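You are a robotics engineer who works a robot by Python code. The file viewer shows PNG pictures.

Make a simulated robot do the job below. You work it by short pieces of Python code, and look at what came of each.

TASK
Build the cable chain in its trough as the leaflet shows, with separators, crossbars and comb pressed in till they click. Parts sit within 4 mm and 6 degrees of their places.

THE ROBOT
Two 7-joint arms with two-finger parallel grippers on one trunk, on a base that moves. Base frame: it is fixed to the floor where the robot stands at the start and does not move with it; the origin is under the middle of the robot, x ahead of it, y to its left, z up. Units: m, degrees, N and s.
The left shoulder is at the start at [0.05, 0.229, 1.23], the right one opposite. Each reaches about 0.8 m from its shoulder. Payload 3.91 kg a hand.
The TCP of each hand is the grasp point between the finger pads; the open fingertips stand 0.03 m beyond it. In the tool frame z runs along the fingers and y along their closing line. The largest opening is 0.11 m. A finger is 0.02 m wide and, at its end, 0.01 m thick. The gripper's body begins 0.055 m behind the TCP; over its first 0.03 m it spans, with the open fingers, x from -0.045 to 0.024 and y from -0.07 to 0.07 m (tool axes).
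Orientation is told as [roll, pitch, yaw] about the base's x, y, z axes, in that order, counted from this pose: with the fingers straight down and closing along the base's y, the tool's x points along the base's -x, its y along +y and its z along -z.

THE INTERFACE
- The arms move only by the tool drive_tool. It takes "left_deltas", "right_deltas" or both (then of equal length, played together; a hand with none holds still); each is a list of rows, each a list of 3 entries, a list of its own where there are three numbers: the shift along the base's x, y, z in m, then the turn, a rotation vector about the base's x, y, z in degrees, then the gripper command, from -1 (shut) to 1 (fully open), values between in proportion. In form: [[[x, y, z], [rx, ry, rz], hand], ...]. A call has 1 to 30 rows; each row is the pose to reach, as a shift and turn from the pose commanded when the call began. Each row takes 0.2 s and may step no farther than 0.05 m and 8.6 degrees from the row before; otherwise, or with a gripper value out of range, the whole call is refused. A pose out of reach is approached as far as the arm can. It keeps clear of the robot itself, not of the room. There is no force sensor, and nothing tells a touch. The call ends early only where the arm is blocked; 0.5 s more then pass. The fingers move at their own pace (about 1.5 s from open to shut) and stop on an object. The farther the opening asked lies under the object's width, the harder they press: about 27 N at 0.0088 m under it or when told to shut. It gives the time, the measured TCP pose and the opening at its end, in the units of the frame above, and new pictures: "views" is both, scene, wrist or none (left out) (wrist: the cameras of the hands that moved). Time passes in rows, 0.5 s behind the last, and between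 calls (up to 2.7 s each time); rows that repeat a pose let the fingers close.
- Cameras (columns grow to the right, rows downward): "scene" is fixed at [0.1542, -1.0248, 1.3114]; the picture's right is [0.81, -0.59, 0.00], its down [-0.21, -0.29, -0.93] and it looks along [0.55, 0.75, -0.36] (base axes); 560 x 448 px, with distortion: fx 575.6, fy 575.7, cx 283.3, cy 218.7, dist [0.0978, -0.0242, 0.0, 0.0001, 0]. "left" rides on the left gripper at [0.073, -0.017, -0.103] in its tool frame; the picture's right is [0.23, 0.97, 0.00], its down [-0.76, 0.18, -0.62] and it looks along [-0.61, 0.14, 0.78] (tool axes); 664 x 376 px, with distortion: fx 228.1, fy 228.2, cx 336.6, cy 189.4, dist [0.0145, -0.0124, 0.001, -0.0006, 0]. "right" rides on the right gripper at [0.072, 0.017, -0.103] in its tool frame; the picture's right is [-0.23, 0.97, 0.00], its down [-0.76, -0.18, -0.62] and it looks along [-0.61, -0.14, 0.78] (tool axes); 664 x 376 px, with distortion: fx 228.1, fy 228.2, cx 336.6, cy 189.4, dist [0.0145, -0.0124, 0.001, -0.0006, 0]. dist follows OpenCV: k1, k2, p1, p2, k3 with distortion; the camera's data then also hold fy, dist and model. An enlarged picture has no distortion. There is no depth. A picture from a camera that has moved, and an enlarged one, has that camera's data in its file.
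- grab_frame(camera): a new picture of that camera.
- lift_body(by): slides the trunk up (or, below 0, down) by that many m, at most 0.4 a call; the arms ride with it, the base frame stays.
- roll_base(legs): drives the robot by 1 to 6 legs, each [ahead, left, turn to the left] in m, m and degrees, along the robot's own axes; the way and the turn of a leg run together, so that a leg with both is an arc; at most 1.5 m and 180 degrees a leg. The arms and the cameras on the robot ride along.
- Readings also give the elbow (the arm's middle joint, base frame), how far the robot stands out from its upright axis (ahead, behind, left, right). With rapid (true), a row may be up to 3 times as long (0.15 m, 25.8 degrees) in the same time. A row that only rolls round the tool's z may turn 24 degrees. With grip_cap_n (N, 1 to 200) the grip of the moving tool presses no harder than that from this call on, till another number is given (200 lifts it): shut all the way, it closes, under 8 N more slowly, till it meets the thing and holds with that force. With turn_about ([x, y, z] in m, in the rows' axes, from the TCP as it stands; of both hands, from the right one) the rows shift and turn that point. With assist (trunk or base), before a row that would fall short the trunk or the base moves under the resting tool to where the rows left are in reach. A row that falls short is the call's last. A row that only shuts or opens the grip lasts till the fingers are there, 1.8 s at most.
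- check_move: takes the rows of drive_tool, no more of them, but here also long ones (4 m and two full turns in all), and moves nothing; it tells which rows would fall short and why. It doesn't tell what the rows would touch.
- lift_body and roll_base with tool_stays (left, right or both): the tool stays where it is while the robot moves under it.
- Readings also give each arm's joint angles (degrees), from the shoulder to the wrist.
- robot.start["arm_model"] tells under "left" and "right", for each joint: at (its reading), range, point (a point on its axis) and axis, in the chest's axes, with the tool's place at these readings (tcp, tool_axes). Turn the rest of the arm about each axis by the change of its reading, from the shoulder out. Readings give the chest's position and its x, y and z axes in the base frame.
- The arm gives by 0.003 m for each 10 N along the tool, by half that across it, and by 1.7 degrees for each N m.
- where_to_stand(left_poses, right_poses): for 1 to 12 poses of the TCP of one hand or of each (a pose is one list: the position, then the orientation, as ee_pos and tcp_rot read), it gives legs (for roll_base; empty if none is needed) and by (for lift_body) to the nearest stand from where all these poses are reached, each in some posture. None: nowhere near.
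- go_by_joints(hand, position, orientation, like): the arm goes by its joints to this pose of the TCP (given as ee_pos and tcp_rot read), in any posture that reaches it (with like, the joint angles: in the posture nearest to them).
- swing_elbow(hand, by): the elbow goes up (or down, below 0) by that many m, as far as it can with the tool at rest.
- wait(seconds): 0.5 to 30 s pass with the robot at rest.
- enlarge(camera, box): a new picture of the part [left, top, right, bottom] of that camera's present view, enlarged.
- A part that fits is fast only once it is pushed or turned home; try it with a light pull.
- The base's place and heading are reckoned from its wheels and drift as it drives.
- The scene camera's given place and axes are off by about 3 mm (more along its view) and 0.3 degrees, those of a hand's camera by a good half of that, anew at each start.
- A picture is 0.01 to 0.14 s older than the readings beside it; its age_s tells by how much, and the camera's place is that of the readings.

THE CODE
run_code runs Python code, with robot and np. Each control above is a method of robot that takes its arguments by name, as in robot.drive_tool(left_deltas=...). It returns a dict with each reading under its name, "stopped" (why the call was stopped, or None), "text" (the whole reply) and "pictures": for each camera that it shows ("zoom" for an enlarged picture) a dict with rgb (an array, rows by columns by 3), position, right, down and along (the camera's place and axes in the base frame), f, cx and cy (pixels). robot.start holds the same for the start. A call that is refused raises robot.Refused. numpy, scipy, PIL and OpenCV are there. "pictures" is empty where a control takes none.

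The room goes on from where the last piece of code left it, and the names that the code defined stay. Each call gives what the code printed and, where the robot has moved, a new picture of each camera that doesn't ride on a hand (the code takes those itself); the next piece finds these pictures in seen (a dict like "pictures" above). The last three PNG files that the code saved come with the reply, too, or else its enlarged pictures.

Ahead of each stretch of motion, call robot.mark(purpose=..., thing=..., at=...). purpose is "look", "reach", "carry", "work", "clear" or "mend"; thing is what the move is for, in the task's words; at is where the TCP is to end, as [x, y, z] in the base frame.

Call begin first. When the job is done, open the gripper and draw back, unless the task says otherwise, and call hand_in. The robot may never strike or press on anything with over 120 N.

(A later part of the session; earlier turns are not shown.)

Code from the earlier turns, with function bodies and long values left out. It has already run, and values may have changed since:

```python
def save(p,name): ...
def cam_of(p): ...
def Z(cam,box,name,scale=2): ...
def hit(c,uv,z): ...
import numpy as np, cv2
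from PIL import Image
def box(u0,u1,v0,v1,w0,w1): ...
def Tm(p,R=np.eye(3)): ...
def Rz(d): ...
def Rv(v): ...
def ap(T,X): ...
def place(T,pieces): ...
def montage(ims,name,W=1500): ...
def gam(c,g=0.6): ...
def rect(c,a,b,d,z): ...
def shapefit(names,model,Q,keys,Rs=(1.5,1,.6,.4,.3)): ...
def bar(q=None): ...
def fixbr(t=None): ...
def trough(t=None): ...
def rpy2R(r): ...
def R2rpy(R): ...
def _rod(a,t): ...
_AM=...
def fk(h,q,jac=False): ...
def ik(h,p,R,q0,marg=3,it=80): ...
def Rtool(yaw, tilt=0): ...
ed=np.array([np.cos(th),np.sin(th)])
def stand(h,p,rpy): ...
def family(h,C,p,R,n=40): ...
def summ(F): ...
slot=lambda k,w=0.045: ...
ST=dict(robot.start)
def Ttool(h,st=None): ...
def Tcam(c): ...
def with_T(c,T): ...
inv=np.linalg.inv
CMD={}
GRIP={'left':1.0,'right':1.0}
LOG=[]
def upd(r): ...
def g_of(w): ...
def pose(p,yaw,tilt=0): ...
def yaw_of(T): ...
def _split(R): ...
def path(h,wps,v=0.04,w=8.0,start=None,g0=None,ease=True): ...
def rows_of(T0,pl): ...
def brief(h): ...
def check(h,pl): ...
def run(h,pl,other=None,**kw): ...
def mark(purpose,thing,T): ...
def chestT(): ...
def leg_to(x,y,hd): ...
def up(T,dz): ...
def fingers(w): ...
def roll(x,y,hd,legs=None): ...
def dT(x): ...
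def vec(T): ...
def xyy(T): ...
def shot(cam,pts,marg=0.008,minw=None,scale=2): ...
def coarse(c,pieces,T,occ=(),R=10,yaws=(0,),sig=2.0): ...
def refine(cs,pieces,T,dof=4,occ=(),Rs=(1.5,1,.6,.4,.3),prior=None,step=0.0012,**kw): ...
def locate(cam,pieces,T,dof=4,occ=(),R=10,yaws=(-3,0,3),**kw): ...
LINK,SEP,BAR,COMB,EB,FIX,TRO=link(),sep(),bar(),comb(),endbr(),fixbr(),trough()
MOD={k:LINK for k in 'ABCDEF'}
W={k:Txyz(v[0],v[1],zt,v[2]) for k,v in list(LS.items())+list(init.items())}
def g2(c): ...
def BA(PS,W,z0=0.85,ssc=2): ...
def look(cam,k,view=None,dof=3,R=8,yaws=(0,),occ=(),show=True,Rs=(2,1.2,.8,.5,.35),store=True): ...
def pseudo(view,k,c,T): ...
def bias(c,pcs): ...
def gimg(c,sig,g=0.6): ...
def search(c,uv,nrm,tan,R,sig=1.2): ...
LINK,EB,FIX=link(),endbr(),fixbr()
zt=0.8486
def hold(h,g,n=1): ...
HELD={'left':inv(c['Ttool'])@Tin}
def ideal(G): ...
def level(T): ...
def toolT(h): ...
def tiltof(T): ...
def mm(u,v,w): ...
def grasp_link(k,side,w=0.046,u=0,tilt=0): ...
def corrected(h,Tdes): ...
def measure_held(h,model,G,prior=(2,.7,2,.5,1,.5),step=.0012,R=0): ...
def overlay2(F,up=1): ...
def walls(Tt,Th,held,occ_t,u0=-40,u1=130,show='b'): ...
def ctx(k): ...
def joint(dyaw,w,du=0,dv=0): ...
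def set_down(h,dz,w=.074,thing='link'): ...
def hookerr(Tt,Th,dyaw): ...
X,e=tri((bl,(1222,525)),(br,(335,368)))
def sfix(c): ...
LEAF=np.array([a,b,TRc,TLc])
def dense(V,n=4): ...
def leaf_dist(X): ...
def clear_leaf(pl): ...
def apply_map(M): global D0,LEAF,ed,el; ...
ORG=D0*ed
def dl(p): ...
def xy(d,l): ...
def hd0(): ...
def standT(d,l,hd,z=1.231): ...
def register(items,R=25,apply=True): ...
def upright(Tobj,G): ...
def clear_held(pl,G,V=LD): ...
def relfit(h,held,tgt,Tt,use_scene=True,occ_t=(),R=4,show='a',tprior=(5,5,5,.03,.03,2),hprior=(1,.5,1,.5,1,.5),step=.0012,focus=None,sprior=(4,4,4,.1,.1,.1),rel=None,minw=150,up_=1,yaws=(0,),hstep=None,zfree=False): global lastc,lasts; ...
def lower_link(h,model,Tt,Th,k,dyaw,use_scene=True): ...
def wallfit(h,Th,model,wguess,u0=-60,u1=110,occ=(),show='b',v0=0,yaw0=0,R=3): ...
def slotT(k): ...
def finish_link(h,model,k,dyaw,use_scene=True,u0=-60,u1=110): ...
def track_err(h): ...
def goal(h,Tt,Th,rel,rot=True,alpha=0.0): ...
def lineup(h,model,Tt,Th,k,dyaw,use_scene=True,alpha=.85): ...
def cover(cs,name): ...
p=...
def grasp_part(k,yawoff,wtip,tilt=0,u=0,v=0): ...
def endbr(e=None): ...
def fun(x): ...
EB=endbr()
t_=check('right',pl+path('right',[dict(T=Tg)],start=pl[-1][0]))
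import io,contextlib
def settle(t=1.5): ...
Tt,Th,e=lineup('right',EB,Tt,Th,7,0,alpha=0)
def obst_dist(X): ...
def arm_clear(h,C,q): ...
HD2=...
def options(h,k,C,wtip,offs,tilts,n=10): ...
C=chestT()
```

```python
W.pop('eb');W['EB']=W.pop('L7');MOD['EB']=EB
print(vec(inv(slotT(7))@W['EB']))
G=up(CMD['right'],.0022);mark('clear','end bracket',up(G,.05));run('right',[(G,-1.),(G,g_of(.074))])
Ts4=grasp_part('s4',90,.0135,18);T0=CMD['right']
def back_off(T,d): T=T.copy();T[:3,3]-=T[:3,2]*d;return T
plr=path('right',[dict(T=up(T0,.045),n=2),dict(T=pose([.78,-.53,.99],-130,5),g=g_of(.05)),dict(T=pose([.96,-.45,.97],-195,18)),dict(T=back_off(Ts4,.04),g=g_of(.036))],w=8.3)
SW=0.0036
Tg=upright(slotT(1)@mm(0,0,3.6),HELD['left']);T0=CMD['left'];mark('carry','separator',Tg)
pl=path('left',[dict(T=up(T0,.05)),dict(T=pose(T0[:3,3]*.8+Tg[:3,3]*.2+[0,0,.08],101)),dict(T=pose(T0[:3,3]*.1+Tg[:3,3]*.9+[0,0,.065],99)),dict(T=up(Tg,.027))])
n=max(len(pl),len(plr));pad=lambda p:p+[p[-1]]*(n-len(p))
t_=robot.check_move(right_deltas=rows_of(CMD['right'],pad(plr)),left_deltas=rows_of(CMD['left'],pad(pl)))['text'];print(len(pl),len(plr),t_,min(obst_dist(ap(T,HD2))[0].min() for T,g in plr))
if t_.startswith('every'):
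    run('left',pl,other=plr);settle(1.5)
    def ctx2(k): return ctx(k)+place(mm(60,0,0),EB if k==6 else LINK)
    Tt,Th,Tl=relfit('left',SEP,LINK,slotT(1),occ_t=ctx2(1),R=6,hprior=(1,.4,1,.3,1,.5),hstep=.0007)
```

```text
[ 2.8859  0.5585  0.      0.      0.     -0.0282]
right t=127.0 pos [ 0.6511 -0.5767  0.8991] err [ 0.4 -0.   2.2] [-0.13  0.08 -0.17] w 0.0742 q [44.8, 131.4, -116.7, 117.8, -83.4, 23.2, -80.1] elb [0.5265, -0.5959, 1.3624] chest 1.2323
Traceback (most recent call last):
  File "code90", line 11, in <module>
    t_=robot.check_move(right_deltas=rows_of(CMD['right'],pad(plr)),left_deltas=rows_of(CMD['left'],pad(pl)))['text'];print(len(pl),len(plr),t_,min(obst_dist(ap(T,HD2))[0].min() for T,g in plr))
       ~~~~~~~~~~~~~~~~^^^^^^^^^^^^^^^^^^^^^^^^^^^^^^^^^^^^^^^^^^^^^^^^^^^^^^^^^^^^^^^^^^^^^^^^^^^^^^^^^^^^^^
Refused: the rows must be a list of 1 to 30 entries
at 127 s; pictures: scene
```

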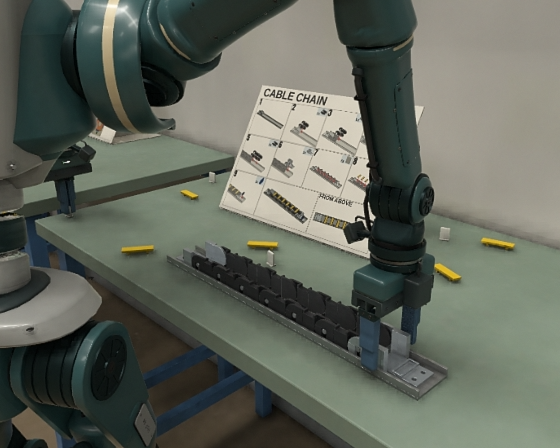

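```python
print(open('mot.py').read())
for i in range(0,len(pl),3): print(i,xyy(pl[i][0]),round(yaw_of(pl[i][0]),1),pl[i][1])
print('CMD',{h:(CMD[h][:3,3].round(4),yaw_of(CMD[h])) for h in CMD},GRIP)
print('Tg',Tg.round(3),yaw_of(Tg))
print('held',vec(HELD['left']))
print(xyy(W['s1']),xyy(slotT(1)))
```

```text
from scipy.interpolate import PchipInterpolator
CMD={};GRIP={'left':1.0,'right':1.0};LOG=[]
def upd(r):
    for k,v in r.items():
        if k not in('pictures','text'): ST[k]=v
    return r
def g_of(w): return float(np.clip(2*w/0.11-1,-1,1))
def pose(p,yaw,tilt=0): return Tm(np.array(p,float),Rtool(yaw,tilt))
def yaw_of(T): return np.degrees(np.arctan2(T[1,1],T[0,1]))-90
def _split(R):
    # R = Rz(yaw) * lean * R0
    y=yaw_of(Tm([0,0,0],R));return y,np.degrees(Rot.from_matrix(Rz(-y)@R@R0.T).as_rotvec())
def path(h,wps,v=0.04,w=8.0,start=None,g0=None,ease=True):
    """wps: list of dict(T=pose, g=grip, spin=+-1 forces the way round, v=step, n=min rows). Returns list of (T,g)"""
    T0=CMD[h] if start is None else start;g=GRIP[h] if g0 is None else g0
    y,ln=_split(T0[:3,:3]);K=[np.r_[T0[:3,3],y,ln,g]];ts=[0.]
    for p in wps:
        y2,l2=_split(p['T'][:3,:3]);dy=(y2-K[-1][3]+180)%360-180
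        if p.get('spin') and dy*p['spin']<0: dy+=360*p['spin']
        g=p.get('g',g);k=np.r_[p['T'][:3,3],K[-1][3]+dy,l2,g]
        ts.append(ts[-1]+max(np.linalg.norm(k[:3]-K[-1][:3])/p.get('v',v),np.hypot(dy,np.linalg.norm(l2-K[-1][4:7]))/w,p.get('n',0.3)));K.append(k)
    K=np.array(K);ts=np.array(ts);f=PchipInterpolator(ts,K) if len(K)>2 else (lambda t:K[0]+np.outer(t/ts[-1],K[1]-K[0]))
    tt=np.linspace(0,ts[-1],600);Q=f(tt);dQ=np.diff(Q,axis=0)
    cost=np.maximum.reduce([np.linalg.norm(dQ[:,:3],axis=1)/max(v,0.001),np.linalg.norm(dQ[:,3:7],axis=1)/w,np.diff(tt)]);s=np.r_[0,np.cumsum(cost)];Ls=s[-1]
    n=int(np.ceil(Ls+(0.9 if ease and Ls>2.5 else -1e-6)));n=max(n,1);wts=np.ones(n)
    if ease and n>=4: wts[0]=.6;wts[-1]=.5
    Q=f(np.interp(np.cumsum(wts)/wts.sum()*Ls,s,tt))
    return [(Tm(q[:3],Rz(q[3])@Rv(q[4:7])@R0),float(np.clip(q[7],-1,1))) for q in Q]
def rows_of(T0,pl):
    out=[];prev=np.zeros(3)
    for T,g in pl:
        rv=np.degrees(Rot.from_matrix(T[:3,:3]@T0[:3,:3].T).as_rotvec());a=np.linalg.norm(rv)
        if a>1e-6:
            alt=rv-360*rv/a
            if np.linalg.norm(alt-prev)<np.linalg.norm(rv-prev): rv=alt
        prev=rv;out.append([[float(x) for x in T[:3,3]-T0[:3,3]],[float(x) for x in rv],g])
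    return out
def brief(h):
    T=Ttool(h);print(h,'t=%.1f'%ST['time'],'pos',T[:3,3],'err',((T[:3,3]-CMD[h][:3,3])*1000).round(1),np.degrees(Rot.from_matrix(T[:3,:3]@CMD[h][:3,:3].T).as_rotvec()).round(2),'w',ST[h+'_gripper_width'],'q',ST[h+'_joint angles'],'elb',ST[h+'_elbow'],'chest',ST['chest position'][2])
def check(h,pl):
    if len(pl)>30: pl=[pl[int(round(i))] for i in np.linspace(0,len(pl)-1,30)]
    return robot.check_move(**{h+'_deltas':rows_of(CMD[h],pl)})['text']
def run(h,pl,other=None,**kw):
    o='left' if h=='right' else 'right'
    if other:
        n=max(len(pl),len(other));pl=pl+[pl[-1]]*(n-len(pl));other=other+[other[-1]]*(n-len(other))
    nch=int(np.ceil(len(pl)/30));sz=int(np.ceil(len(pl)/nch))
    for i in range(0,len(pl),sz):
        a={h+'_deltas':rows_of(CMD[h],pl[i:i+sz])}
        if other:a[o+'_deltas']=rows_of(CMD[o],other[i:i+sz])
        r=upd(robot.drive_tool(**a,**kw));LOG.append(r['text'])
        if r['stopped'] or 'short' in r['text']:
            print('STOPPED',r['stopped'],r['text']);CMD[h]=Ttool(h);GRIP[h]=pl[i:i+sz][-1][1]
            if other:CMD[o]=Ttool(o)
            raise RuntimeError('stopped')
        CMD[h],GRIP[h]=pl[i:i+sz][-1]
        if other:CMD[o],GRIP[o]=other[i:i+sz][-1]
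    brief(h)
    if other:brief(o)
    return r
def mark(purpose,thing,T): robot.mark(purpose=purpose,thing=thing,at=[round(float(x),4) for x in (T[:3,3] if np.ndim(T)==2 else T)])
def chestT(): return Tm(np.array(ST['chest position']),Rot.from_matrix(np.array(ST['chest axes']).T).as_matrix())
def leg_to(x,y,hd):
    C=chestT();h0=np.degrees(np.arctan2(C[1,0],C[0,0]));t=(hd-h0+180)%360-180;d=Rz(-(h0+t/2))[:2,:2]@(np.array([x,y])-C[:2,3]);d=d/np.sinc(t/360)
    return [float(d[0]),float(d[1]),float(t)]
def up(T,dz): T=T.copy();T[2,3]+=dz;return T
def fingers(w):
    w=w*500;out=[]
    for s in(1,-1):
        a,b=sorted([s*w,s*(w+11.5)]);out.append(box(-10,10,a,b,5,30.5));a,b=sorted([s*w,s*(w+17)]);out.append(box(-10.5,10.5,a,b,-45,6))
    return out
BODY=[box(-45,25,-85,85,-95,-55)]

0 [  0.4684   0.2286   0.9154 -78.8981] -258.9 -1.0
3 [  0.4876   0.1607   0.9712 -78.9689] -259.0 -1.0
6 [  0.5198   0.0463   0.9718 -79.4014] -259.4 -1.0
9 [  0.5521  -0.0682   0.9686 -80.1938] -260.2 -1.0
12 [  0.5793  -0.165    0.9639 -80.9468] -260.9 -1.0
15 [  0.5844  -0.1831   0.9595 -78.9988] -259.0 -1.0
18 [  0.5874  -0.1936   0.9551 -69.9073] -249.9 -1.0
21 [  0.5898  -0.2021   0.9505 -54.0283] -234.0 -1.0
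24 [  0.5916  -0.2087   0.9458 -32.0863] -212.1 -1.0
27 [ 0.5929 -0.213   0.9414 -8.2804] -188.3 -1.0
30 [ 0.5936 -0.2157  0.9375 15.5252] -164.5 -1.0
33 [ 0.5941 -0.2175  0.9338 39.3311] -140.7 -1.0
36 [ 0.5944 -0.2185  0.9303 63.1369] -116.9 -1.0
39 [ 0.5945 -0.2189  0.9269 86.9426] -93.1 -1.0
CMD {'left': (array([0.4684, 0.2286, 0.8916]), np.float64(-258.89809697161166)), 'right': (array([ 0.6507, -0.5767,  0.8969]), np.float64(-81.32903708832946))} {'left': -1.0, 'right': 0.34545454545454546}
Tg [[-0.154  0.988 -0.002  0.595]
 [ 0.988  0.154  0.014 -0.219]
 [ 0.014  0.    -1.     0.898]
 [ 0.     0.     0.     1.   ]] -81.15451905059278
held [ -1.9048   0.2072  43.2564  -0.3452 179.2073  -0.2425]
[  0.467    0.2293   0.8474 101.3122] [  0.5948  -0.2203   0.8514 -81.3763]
at 127 s; pictures: none, as the robot has not moved
```

```python
def ctx2(k): return ctx(k)+place(mm(60,0,0),EB if k==6 else LINK)
R180=Tm([0,0,0],Rz(180))
def sep_rel(h,k,w):
    Th=CMD[h]@HELD[h];rel=mm(0,0,w)
    return rel@R180 if (slotT(k)[:3,0]@Th[:3,0])<0 else rel
rel=sep_rel('left',1,3.6)
Tg=upright(slotT(1)@rel,HELD['left']);print(Tg[:3,3],yaw_of(Tg))
pl=path('left',[dict(T=up(CMD['left'],.04),v=.03),dict(T=pose([.52,.04,.965],100)),dict(T=pose([.585,-.19,.955],99.5)),dict(T=up(Tg,.034),v=.03)])
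print(len(pl),check('left',pl))
print(len(plr),check('right',plr))
for T,g in plr[::2]: print(T[:3,3].round(3),round(yaw_of(T),1),round(g,2))
print(Ts4[:3,3],yaw_of(Ts4))
```

```text
[ 0.5951 -0.2215  0.8983] -261.15451905059285
16 left hand would fall short: row 14, 15, 16 (row 14: joint 2 at its end (1 is at the shoulder); short by 0.017 m and 0.0 degrees; no clear posture reaches the last pose from here; it does with the base -0.071 m ahead and -0.071 to the left; it does with the tool turned by [-18.0, -24.0, 0.0] degrees about the base axes; with assist the robot looks for a place from which the rows are in reach)
22 every row is in reach
[ 0.651 -0.577  0.912] -81.3 0.35
[ 0.653 -0.576  0.948] -82.0 0.34
[ 0.685 -0.565  0.97 ] -94.3 0.19
[ 0.727 -0.55   0.983] -110.3 0.02
[ 0.77  -0.534  0.99 ] -126.2 -0.08
[ 0.813 -0.519  0.989] -142.1 -0.09
[ 0.856 -0.506  0.987] -157.7 -0.09
[ 0.9   -0.492  0.983] -173.3 -0.09
[ 0.941 -0.47   0.976] -188.0 -0.09
[ 0.966 -0.436  0.965] -197.2 -0.11
[ 0.979 -0.368  0.936] -202.2 -0.3
[ 0.9697 -0.3454  0.8906] -202.9265786438522
at 127 s; pictures: scene
```

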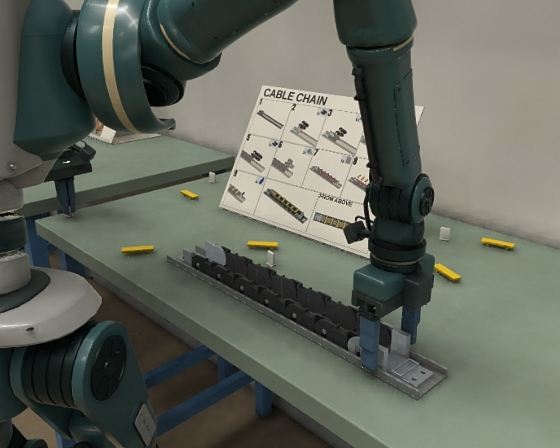

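```python
print({h:_AM[h]['rng'].tolist() for h in _AM})
C=chestT()
print('now',dl(C[:3,3]), hd0())
def reach_tab(C,hs=('left','right'),z=.899,ks=range(1,8)):
    for h in hs:
        for yaw in (98.6,-81.4):
            s=[]
            for k in ks:
                p=slotT(k)[:3,3].copy();p[2]=z
                if k==7: p=ap(W['EB'],np.array([.026,0,0]));p[2]=z
                F=family(h,C,p,Rtool(yaw,0),10)
                s.append('%d:'%k+('-' if len(F)==0 else '%d j2[%d,%d] j7[%d,%d]'%(len(F),F[:,1].min(),F[:,1].max(),F[:,6].min(),F[:,6].max())))
            print(h,yaw,' | '.join(s))
reach_tab(C)
```

```text
{'left': [[-66.0, 170.0], [-23.0, 147.0], [-147.0, 147.0], [2.0, 144.0], [-164.0, 164.0], [-115.0, 115.0], [-172.0, 172.0]], 'right': [[-66.0, 170.0], [-23.0, 147.0], [-147.0, 147.0], [2.0, 144.0], [-164.0, 164.0], [-115.0, 115.0], [-172.0, 172.0]]}
now [-0.2087 -0.2268] 8.423673062821448
left 98.6 1:- | 2:- | 3:- | 4:- | 5:- | 6:- | 7:-
left -81.4 1:- | 2:- | 3:- | 4:- | 5:- | 6:- | 7:-
right 98.6 1:- | 2:- | 3:- | 4:- | 5:2 j2[142,143] j7[125,126] | 6:2 j2[128,133] j7[122,129] | 7:5 j2[122,143] j7[-40,92]
right -81.4 1:- | 2:- | 3:- | 4:- | 5:1 j2[143,143] j7[-54,-54] | 6:5 j2[132,142] j7[-65,-56] | 7:6 j2[120,143] j7[-169,150]
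at 127 s; pictures: none, as the robot has not moved
```

```python
def reach2(h,C,yaw,tilt,ks=range(1,7),z=.868):
    s=[]
    for k in ks:
        p=slotT(k)[:3,3].copy();p[2]=z;R=Rtool(yaw,tilt);p=p-R[:,2]*.03
        F=family(h,C,p,R,10)
        s.append('%d:'%k+('-' if len(F)==0 else '%d j2[%d,%d] j6[%d,%d] j7[%d,%d]'%(len(F),F[:,1].min(),F[:,1].max(),F[:,5].min(),F[:,5].max(),F[:,6].min(),F[:,6].max())))
    print(h,yaw,tilt,' | '.join(s))
reach2('right',C,188.6,18,range(3,7));reach2('right',C,8.6,-18,range(3,7));reach2('right',C,-81.4,-25,range(3,7));reach2('right',C,98.6,25,range(3,7))
CL=standT(-.225,-.14,-45)
for h in ('left','right'):
    for y in(98.6,-81.4): reach2(h,CL,y,0)
options('right','s4',C,.0135,(90,),(15,18));options('right','s5',C,.0135,(90,),(-15,-18));options('right','s3',C,.0135,(0,90,180,270),(0,))
```

```text
right 188.6 18 3:9 j2[46,144] j6[3,103] j7[-4,69] | 4:3 j2[111,136] j6[5,77] j7[-15,53] | 5:7 j2[117,133] j6[10,85] j7[-52,37] | 6:6 j2[119,140] j6[31,90] j7[14,23]
right 8.6 -18 3:7 j2[55,112] j6[38,93] j7[-121,-110] | 4:5 j2[114,136] j6[5,78] j7[-131,169] | 5:4 j2[117,133] j6[10,85] j7[-146,164] | 6:6 j2[119,137] j6[18,83] j7[-161,169]
right -81.4 -25 3:3 j2[117,127] j6[12,32] j7[-54,126] | 4:4 j2[121,143] j6[10,50] j7[-122,-77] | 5:7 j2[119,143] j6[21,49] j7[-169,165] | 6:7 j2[120,143] j6[31,52] j7[-168,-108]
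right 98.6 25 3:1 j2[130,130] j6[36,36] j7[123,123] | 4:5 j2[119,143] j6[9,49] j7[-9,102] | 5:5 j2[119,143] j6[20,48] j7[-7,85] | 6:6 j2[116,143] j6[31,52] j7[-16,71]
left 98.6 0 1:5 j2[25,40] j6[48,95] j7[27,43] | 2:4 j2[9,30] j6[38,96] j7[24,35] | 3:8 j2[2,20] j6[41,93] j7[22,30] | 4:5 j2[6,9] j6[64,94] j7[15,22] | 5:7 j2[-14,-3] j6[54,87] j7[3,12] | 6:-
left -81.4 0 1:2 j2[18,38] j6[39,73] j7[-142,-135] | 2:2 j2[26,30] j6[67,83] j7[-148,-144] | 3:4 j2[3,20] j6[43,82] j7[-154,-149] | 4:4 j2[1,9] j6[56,97] j7[-167,-159] | 5:4 j2[-5,-3] j6[68,82] j7[-169,-167] | 6:-
right 98.6 0 1:1 j2[-6,-6] j6[92,92] j7[130,130] | 2:4 j2[-20,0] j6[40,92] j7[119,127] | 3:4 j2[-3,5] j6[55,91] j7[116,121] | 4:2 j2[-7,9] j6[44,88] j7[102,108] | 5:3 j2[-2,11] j6[48,94] j7[92,97] | 6:2 j2[6,9] j6[59,63] j7[86,89]
right -81.4 0 1:4 j2[-20,-6] j6[49,91] j7[-48,-43] | 2:7 j2[-10,0] j6[53,96] j7[-58,-49] | 3:2 j2[3,5] j6[71,80] j7[-59,-58] | 4:5 j2[5,9] j6[62,97] j7[-77,-67] | 5:4 j2[-1,7] j6[49,61] j7[-86,-79] | 6:5 j2[9,12] j6[65,92] j7[-96,-89]
s4 90 15 yaw 157 leaf [0.022 0.023] wall 0.057  j7[33,41] elbz[1.12,1.22] j4 45;
s4 90 18 yaw 157 leaf [0.026 0.028] wall 0.051  j7[28,37] elbz[1.14,1.21] j4 38;
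s5 90 -15 yaw 210 leaf [0.022 0.022] wall 0.038  j7[-14,-6] elbz[1.08,1.22] j4 55;
s5 90 -18 yaw 210 leaf [0.025 0.025] wall 0.046  j7[-11,-5] elbz[1.14,1.23] j4 58;
s3 0 0 yaw 88 leaf [0.109 0.109] wall 0.383  j7[-169,-169] elbz[1.23,1.23] j4 130; j7[168,168] elbz[1.05,1.05] j4 130;
s3 90 0 yaw 178 leaf [0.088 0.089] wall 0.337  j7[80,99] elbz[1.06,1.22] j4 130;
s3 180 0 yaw 268 leaf [0.112 0.112] wall 0.387  j7[-12,9] elbz[1.04,1.23] j4 130;
s3 270 0 yaw 358 leaf [0.118 0.118] wall 0.389  j7[-90,-78] elbz[1.13,1.24] j4 130;
at 127 s; pictures: none, as the robot has not moved
```

```python
pl=path('left',[dict(T=up(CMD['left'],.09),v=.015)])
mark('reach','separator',Ts4)
run('right',plr,other=pl)
settle(1.5)
ims=[]
T,c=look('right','s4',R=10,yaws=(-10,-5,0,5,10))
save(c,'b') if False else None
p=robot.grab_frame(camera='right')['pictures']['right'];save(p,'b')
montage(ims,'a')
```

```text
right t=132.2 pos [ 0.982  -0.349   0.9306] err [1.  1.2 1.9] [-0.1   0.26 -0.01] w 0.0355 q [48.0, 59.5, -28.4, 36.8, -110.3, 102.6, 35.1] elb [0.7413, -0.4146, 1.1332] chest 1.2324
left t=132.2 pos [0.4681 0.2297 0.9814] err [-0.3  1.1 -0.2] [-0.35 -0.27  0.2 ] w 0.003 q [83.0, 41.6, -92.1, 105.4, -96.7, 84.6, -58.9] elb [0.1796, 0.3125, 1.2002] chest 1.2324
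s4 [ 0.9617 -0.3416  0.8486 67.4786] moved [0.6 0.1 0. ] [0.   0.   0.41] [(232, 240, 0.047)]
Traceback (most recent call last):
  File "code97", line 8, in <module>
    p=robot.grab_frame(camera='right')['pictures']['right'];save(p,'b')
                                                            ~~~~^^^^^^^
  File "code1", line 4, in save
    Image.fromarray(np.asarray(p['rgb']).astype('uint8')).save(name)
    ~~~~~~~~~~~~~~~~~~~~~~~~~~~~~~~~~~~~~~~~~~~~~~~~~~~~~~~~~~^^^^^^
ValueError: unknown file extension:
at 134 s; pictures: scene, 525_zoom.png
```

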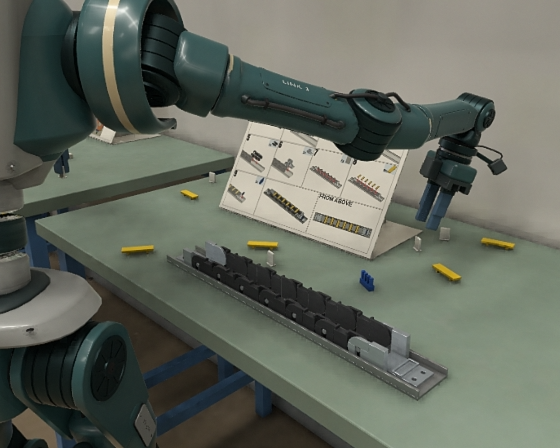

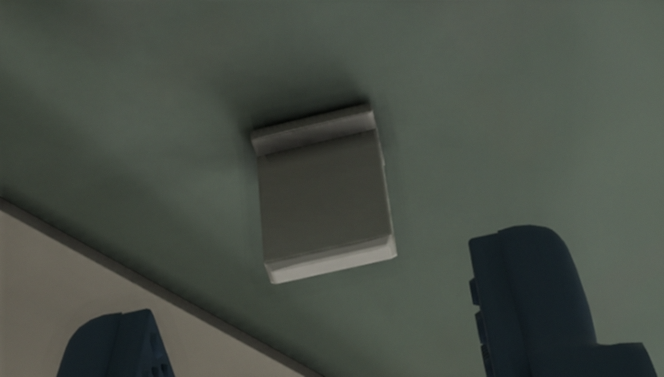

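```python
p=robot.grab_frame(camera='right')['pictures']['right'];Image.fromarray(cv2.resize(gam(p['rgb']) if False else p['rgb'].astype('uint8'),None,fx=2,fy=2,interpolation=cv2.INTER_CUBIC)).save('b.png')
montage(ims,'a')
```

```text
at 134 s; pictures: b.png, a.png
```

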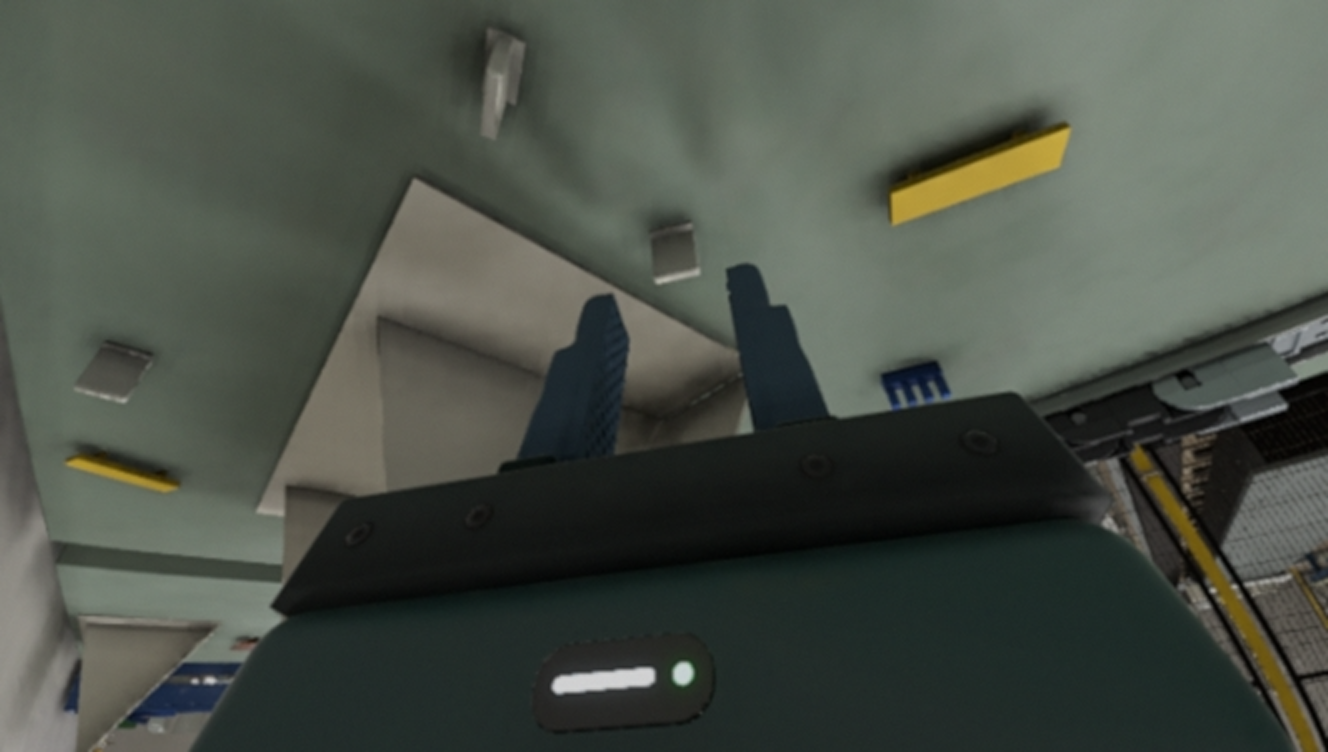

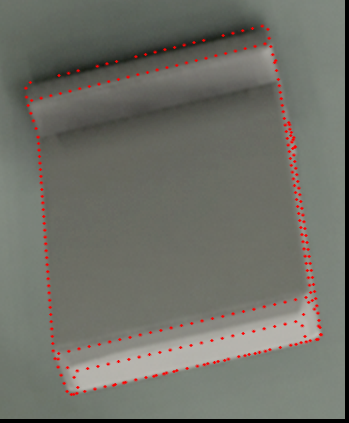

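```python
import inspect
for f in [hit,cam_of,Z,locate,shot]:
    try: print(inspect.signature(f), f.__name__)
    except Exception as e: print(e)
c=cam_of(p)
X=hit(c,np.array([[62,173.]]),zt+.002);print(X,dl(np.ravel(X)))
for nm,px in dict(corner=(207.5,89.5),far=(129,256),front=(370,176),g1=(189.5,159),g2=(143,243)).items():
    X=np.ravel(hit(c,np.array([px]),zt+.003));print(nm,dl(X))
```

```text
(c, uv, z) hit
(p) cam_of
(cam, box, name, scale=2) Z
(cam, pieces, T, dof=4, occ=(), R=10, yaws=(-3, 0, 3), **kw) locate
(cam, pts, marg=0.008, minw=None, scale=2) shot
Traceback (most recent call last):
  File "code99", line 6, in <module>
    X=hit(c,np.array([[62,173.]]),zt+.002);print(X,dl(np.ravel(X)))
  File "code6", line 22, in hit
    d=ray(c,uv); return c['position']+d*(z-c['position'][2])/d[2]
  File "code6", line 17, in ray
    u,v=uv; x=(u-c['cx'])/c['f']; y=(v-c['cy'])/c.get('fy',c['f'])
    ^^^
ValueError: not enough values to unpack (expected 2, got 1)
at 134 s; pictures: none, as the robot has not moved
```

```python
X=hit(c,(63,173.),zt+.002);print(X,dl(X))
for nm,px in dict(corner=(207.5,89.5),far=(129,256),front=(370,176),g1=(189.5,159),g2=(143,243),wall=(28,272),wall2=(5,160)).items():
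    Y=hit(c,px,zt+.003);print(nm,dl(Y))
W['s6']=Tm([X[0],X[1],zt],Rz(0))
ims=[]
look('right','s6',R=15,yaws=np.arange(0,180,10));look('right','s5',R=10,yaws=(-10,-5,0,5,10));look('right','b4',R=10,yaws=(-5,0,5));look('right','b6',R=20,yaws=(-10,-5,0,5,10),store=False)
montage(ims,'a')
for k in('s6','s5','b4','b6'):print(k,dl(W[k][:3,3]),xyy(W[k])[3]-hd0())
print([dl(x).round(3).tolist()+[round(x[2],3)] for x in LEAF])
```

```text
[ 1.0728 -0.0966  0.8506] [ 0.6058 -0.2505]
corner [ 0.5419 -0.4314]
far [ 0.5125 -0.0196]
front [ 0.3714 -0.446 ]
g1 [ 0.5256 -0.3486]
g2 [ 0.5087 -0.0983]
wall [0.6402 0.1895]
wall2 [ 0.6452 -0.2441]
s6 [ 1.0745 -0.0905  0.8486  7.4432] moved [1.8 6.1 0. ] [0.   0.   7.44] [(223, 278, 0.08)]
s5 [  1.0429  -0.3382   0.8486 120.6073] moved [ 0.3 -0.   0. ] [ 0.    0.   -0.04] [(257, 261, 0.036)]
b4 [  0.9174  -0.4473   0.8486 -12.2909] moved [ 0.3 -0.   0. ] [ 0.    0.   -0.21] [(332, 334, 0.11)]
b6 [   1.0426    0.0694    0.8486 -106.2127] moved [ 3.  -4.2  0. ] [ 0.   0.  -0.4] [(394, 461, 0.091)]
s6 [ 0.6084 -0.2447] -0.9805086986613931
s5 [ 0.5408 -0.4851] 112.18362445878238
b4 [ 0.4007 -0.5747] -20.7145269710042
b6 [ 0.598  -0.0773] -114.23587965156015
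[[0.328, -0.025, np.float64(0.849)], [0.355, -0.446, np.float64(0.849)], [0.501, -0.437, np.float64(1.116)], [0.472, -0.015, np.float64(1.115)]]
at 134 s; pictures: a.png
```

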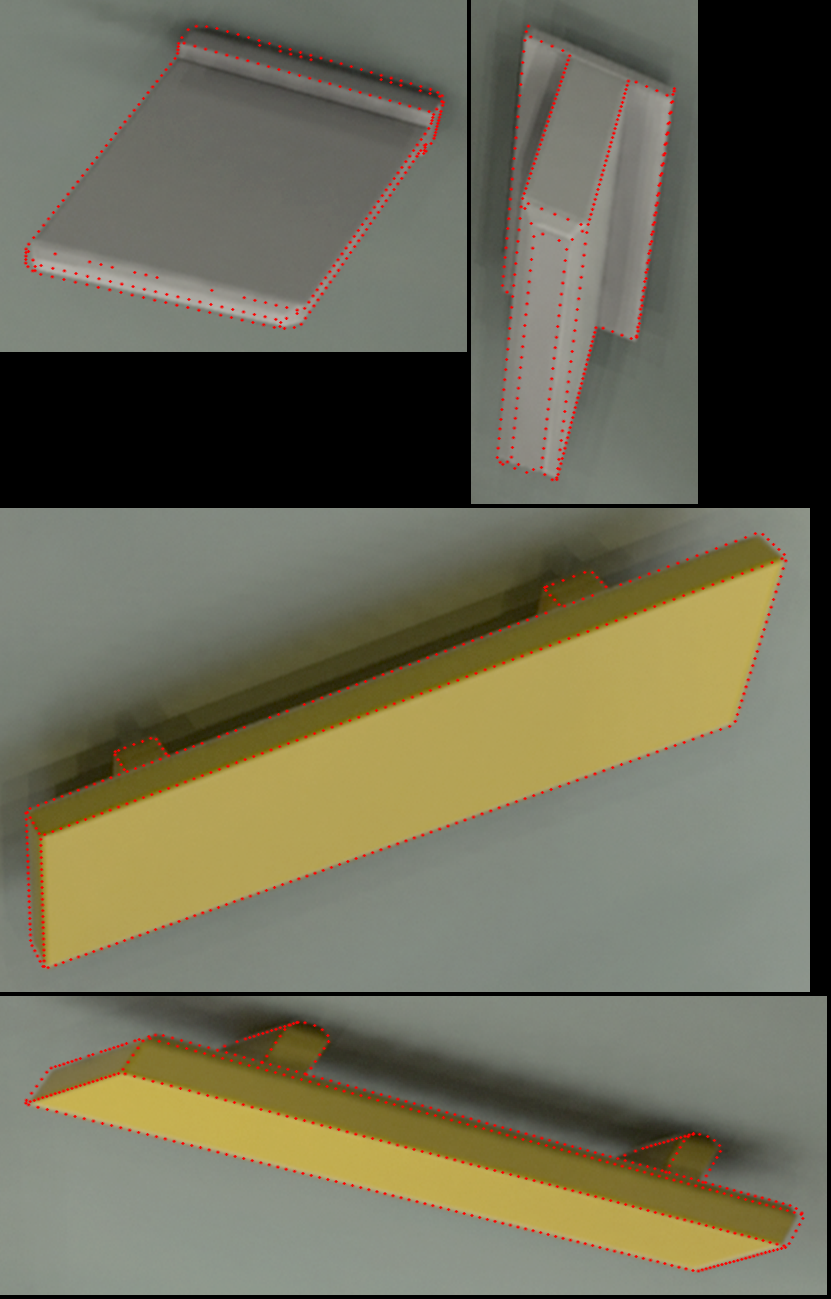

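```python
print(robot.start['text'][:3000])
print(LOG[-1])
p_,R_,Ps=fk('right',ST['right_joint angles']);print(np.linalg.norm(np.diff(np.vstack([Ps,p_]),axis=0),axis=1),Ps)
print(HD2.min(0),HD2.max(0),len(HD2))
for z0 in np.arange(-.3,.04,.02):
    m=(HD2[:,2]>=z0)&(HD2[:,2]<z0+.02)
    if m.any():print(round(z0,2),HD2[m].min(0)[:2],HD2[m].max(0)[:2])
```

```text
time: 0.0
left_ee_pos: [0.3908, 0.1443, 1.1661]
left_tcp_rot: [0.0, 0.1, 0.1]
left_gripper_width: 0.1098
left_joint angles: [105.2, 41.6, -84.1, 112.4, -73.1, 100.2, -107.1]
left_elbow: [0.285, 0.4213, 1.297]
right_ee_pos: [0.3014, -0.1824, 1.1336]
right_tcp_rot: [0.0, 0.0, 0.0]
right_gripper_width: 0.1098
right_joint angles: [84.0, 51.0, -61.0, 134.4, -75.2, 109.9, -95.0]
right_elbow: [0.2575, -0.4613, 1.2172]
trunk travel left (down, up): [-0.45, 0.053]
robot x, y, heading: [-0.0016, -0.0024, 0.2]
stands out: [0.436, 0.295, 0.481, 0.527]
chest position: [-0.0008, -0.0002, 1.2295]
chest axes: [[1.0, 0.0, 0.0], [0.0, 1.0, 0.0], [0.0, 0.0, 1.0]]
time: 132.2
left_ee_pos: [0.4681, 0.2297, 0.9814]
left_tcp_rot: [-0.2, 0.4, 101.3]
left_gripper_width: 0.003
left_joint angles: [83.0, 41.6, -92.1, 105.4, -96.7, 84.6, -58.9]
left_elbow: [0.1796, 0.3125, 1.2002]
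right_ee_pos: [0.982, -0.349, 0.9306]
right_tcp_rot: [0.2, -18.2, 157.0]
right_gripper_width: 0.0355
right_joint angles: [48.0, 59.5, -28.4, 36.8, -110.3, 102.6, 35.1]
right_elbow: [0.7413, -0.4146, 1.1332]
left joints allow a turn about the tool's z of: [110.0, -230.0]
right joints allow a turn about the tool's z of: [140.0, -210.0]
trunk travel left (down, up): [-0.453, 0.05]
robot x, y, heading: [0.2619, -0.1975, 44.3]
stands out: [0.501, 0.295, 0.48, 0.742]
chest position: [0.2645, -0.1921, 1.2324]
chest axes: [[0.7149, 0.6992, -0.0001], [-0.6992, 0.7149, 0.0], [0.0001, 0.0001, 1.0]]
[0.0644 0.093  0.2179 0.0981 0.204  0.055  0.135 ] [[ 0.05   -0.1646  0.    ]
 [ 0.05   -0.229   0.    ]
 [ 0.085  -0.3092 -0.0316]
 [ 0.1846 -0.4913 -0.0979]
 [ 0.2551 -0.558  -0.1124]
 [ 0.4258 -0.6692 -0.1216]
 [ 0.419  -0.6534 -0.1739]]
[-0.045 -0.058 -0.135] [0.107 0.058 0.03 ] 500
-0.14 [-0.038 -0.038] [0.107 0.038]
-0.12 [-0.045 -0.058] [0.107 0.058]
-0.1 [-0.045 -0.058] [0.107 0.058]
-0.08 [-0.045 -0.058] [0.025 0.058]
-0.06 [-0.045 -0.058] [0.025 0.058]
-0.04 [-0.01  -0.025] [0.01  0.025]
-0.02 [-0.01  -0.025] [0.01  0.025]
0.0 [-0.01  -0.025] [0.01  0.025]
0.02 [-0.01  -0.025] [0.01  0.025]
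at 134 s; pictures: none, as the robot has not moved
```

```python
Ts4=grasp_part('s4',90,.0135,18)
Cc=corrected('right',Ts4);print((Cc[:3,3]-Ts4[:3,3])*1000,yaw_of(Cc),yaw_of(Ts4),yaw_of(CMD['right']))
pl=path('right',[dict(T=Cc,g=g_of(.030),v=.016)]);pl+=[(Cc,-1)]
print(check('right',pl))
mark('reach','separator',Cc)
run('right',pl)
G=inv(Ts4)@level(W['s4'])
ims=[measure_held('right',SEP,G,R=4,step=.0007,prior=(3,1,3,1,2,2))];montage(ims,'a')
```

```text
[-0.1042 -0.413  -0.8552] -202.4644595614757 -202.52135110897228 -202.9265786438522
every row is in reach
right t=135.6 pos [ 0.9704 -0.3434  0.8907] err [0.3 2.2 0.9] [0.06 0.41 0.1 ] w 0.0168 q [42.4, 58.2, -28.0, 37.9, -108.3, 98.1, 35.4] elb [0.7345, -0.4147, 1.1159] chest 1.2324
held [ 0.28  0.02  0.18  0.99 -0.37 -0.45] [(112, 112, 0.044)]
at 136 s; pictures: scene, a.png
```

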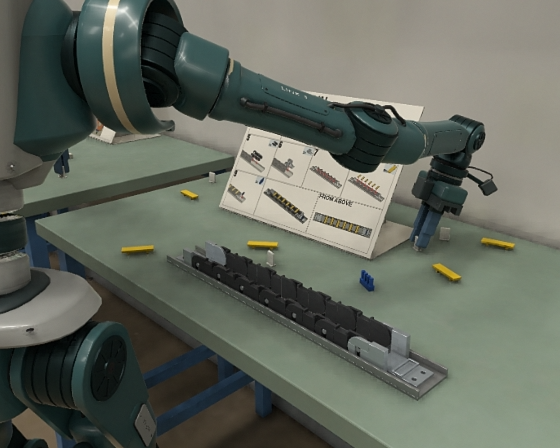

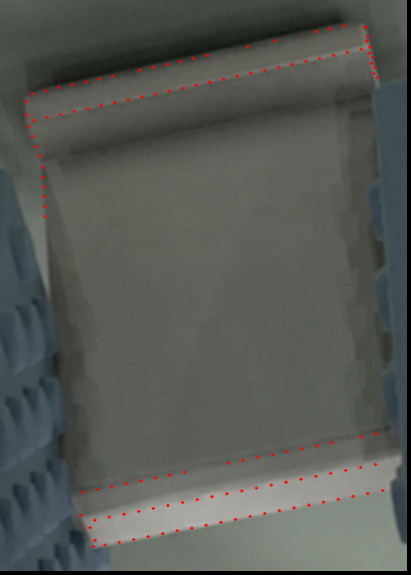

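```python
P_s4=robot.grab_frame(camera='right')['pictures']['right']
def sep_rel(h,k,w,yaw_tool=None):
    Th=(CMD[h] if yaw_tool is None else Tm([0,0,0],Rz(yaw_tool-yaw_of(CMD[h])))@CMD[h])@HELD[h];rel=mm(0,0,w)
    return rel@R180 if (slotT(k)[:3,0]@Th[:3,0])<0 else rel
def tool_for(Tobj,G):
    return upright(Tobj,G)
rel=sep_rel('right',6,0,188.6)
Tg=upright(slotT(6)@rel@mm(0,0,24),HELD['right']);print(Tg[:3,3],yaw_of(Tg),_split(Tg[:3,:3]),tiltof(Tg@HELD['right']))
C0=CMD['right']
pl=path('right',[dict(T=pose(C0[:3,3]+[-.002,-.015,.035],yaw_of(C0),18),v=.025),dict(T=pose([.90,-.45,.965],165,18)),dict(T=pose([.73,-.50,.965],183,18)),dict(T=up(Tg,.025)),dict(T=Tg,v=.02)])
print(len(pl),check('right',pl));print(clear_leaf(pl))
```

```text
[ 0.648  -0.5136  0.9174] -170.92658169131477 (np.float64(-170.92658169131477), array([  0.   , -17.009,   0.   ])) [ 0.   -0.38]
14 every row is in reach
0.008089849734406997
at 136 s; pictures: scene
```

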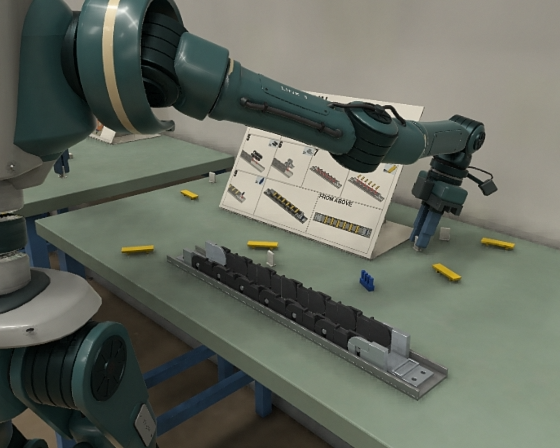

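```python
def clr_rows(pl): return [round(float(obst_dist(ap(T,HD2))[0].min()),3) for T,g in pl]
print(clr_rows([(C0,0)]+pl))
pl=path('right',[dict(T=pose(C0[:3,3]+[.006,-.03,.025],yaw_of(C0),18),v=.025),dict(T=pose([.935,-.47,.95],165,18)),dict(T=pose([.75,-.52,.96],183,17.5)),dict(T=up(Tg,.025)),dict(T=Tg,v=.02)])
print(clr_rows(pl),check('right',pl))
print([round(ap(T@HELD['right'],np.zeros(3))[2]-zt,3) for T,g in pl])
```

```text
[0.033, 0.028, 0.023, 0.02, 0.05, 0.085, 0.105, 0.121, 0.144, 0.156, 0.169, 0.186, 0.202, 0.197, 0.192]
[0.036, 0.038, 0.047, 0.07, 0.099, 0.12, 0.137, 0.15, 0.169, 0.176, 0.181, 0.192, 0.202, 0.197, 0.192] every row is in reach
[np.float64(0.009), np.float64(0.024), np.float64(0.039), np.float64(0.051), np.float64(0.06), np.float64(0.063), np.float64(0.066), np.float64(0.068), np.float64(0.069), np.float64(0.069), np.float64(0.068), np.float64(0.063), np.float64(0.054), np.float64(0.038), np.float64(0.027)]
at 136 s; pictures: scene
```

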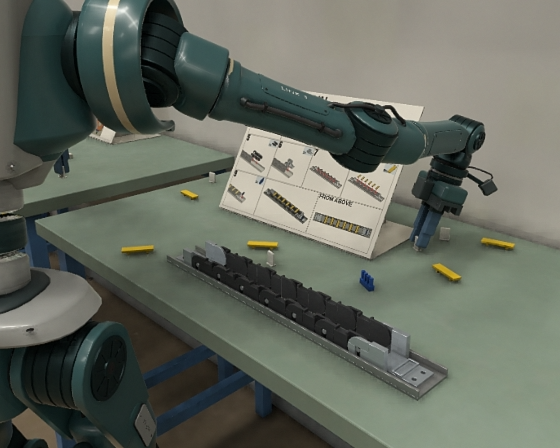

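```python
mark('carry','separator',up(Tg,-.0204))
run('right',pl);settle(1.5)
Tt,Th,Tl=relfit('right',SEP,LINK,slotT(6),occ_t=ctx2(6),R=6,hprior=(1,.4,1,.5,1,.5),hstep=.0007)
```

```text
right t=139.1 pos [ 0.6487 -0.5121  0.9186] err [0.7 1.5 1.2] [-0.01  0.09  0.03] w 0.0168 q [2.2, 125.4, -81.9, 121.9, -55.6, 26.4, 5.8] elb [0.6409, -0.5107, 1.3929] chest 1.2301
fit [(88, 107, 0.066), (540, 571, 0.055), (119, 122, 0.054), (452, 468, 0.089)] 
 hand only [ -2.33  -1.41  22.86   0.69  -0.32 179.76] 
 both      [  -2.21   -1.49   22.63   -0.41    1.95 -179.92]  slip [-0.03  0.64 -1.08 -1.16  0.07  0.29] 
 target [  0.6397  -0.516    0.8508 -81.221 ]
at 141 s; pictures: scene, a.png
```

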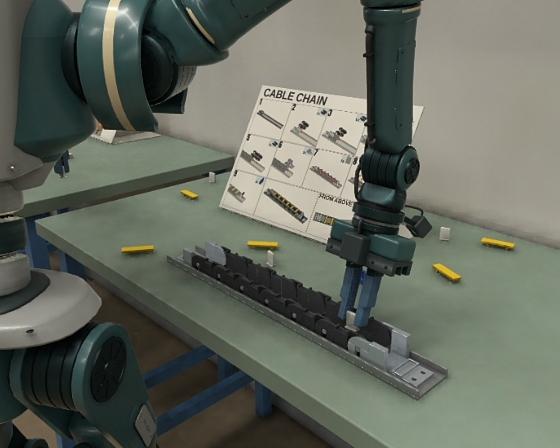

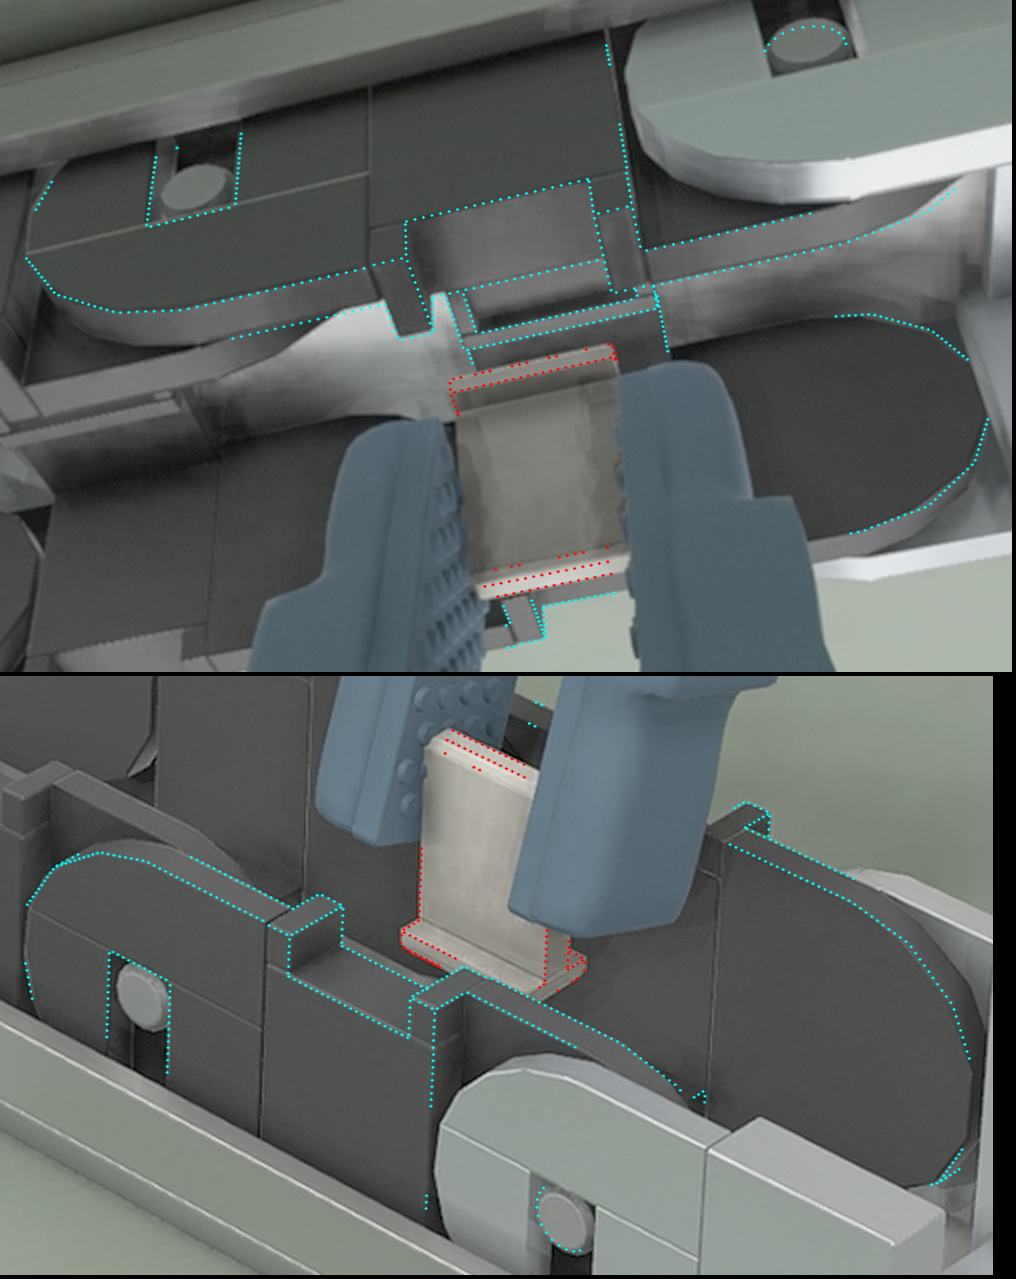

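```python
print(vec(inv(Tt@rel)@Th).round(2))
HELD['right']=inv(Tl)@Th;W['L6']=Tt
Cg=goal('right',Tt,Th,rel@mm(0,0,8.5),rot='yaw')
print((Cg[:3,3]-CMD['right'][:3,3])*1000)
run('right',path('right',[dict(T=Cg,v=.006)]));settle(.8)
Tt,Th,Tl=relfit('right',SEP,LINK,W['L6'],occ_t=ctx2(6),R=4,hprior=(1,.4,1,.5,1,.5),hstep=.0007)
print(vec(inv(Tt@rel)@Th).round(2))
```

```text
[ 2.21  1.49 22.63 -1.24 -0.26  0.07]
[  1.803   -1.9684 -14.1278]
right t=141.5 pos [ 0.6512 -0.5156  0.903 ] err [ 1.4 -0.1 -0.3] [-0.01  0.09  0.1 ] w 0.0168 q [0.8, 122.5, -81.4, 119.9, -56.6, 25.3, 6.8] elb [0.6483, -0.5172, 1.3796] chest 1.2301
fit [(39, 55, 0.033), (452, 478, 0.067), (33, 37, 0.024), (415, 435, 0.083)] 
 hand only [   0.18    1.44    8.77   -0.33    1.8  -179.71] 
 both      [  -0.61    1.19    8.58   -0.12    1.07 -179.85]  slip [ 0.63 -0.75  0.81  0.6   0.21  0.02] 
 target [  0.6398  -0.5163   0.8518 -81.2721]
[ 0.61 -1.19  8.58 -0.68 -0.08  0.14]
at 142 s; pictures: scene, a.png
```

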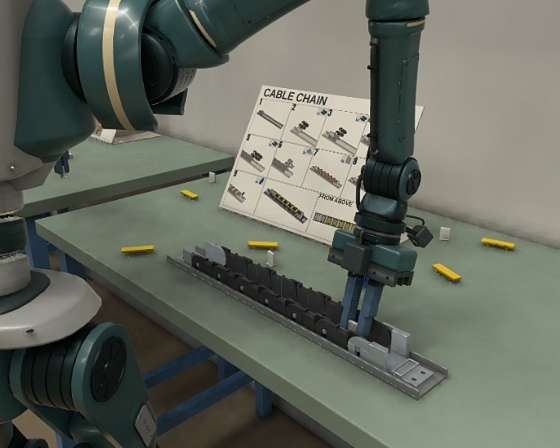

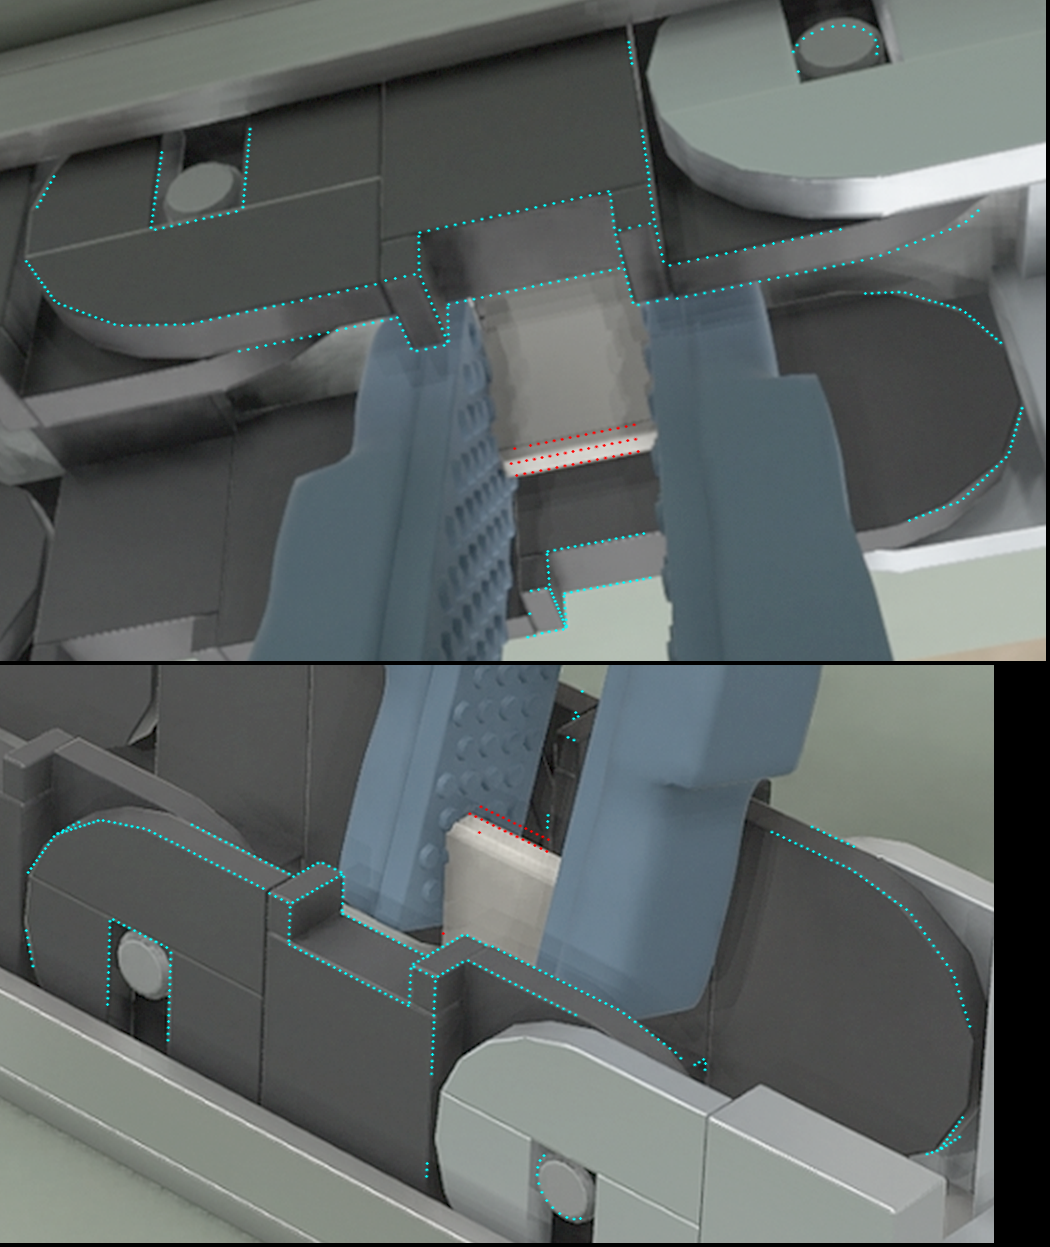

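```python
Tt,Th,Tl=relfit('right',SEP,LINK,W['L6'],occ_t=ctx2(6),R=4,hprior=(.03,.03,.03,.03,.03,.03),hstep=.0007,up_=1)
print(vec(inv(Tt@rel)@Th).round(2))
```

```text
fit [(36, 54, 0.013), (453, 478, 0.072), (43, 43, 0.073), (415, 435, 0.084)] 
 hand only [   0.19    1.47    8.78   -0.49    2.   -179.67] 
 both      [   0.02    0.48    7.74   -0.44    2.01 -179.86]  slip [ 0.   -0.02 -0.02  0.01  0.   -0.  ] 
 target [  0.6398  -0.5163   0.8518 -81.2746]
[-0.02 -0.48  7.74 -1.28 -0.28  0.13]
at 142 s; pictures: a.png
```

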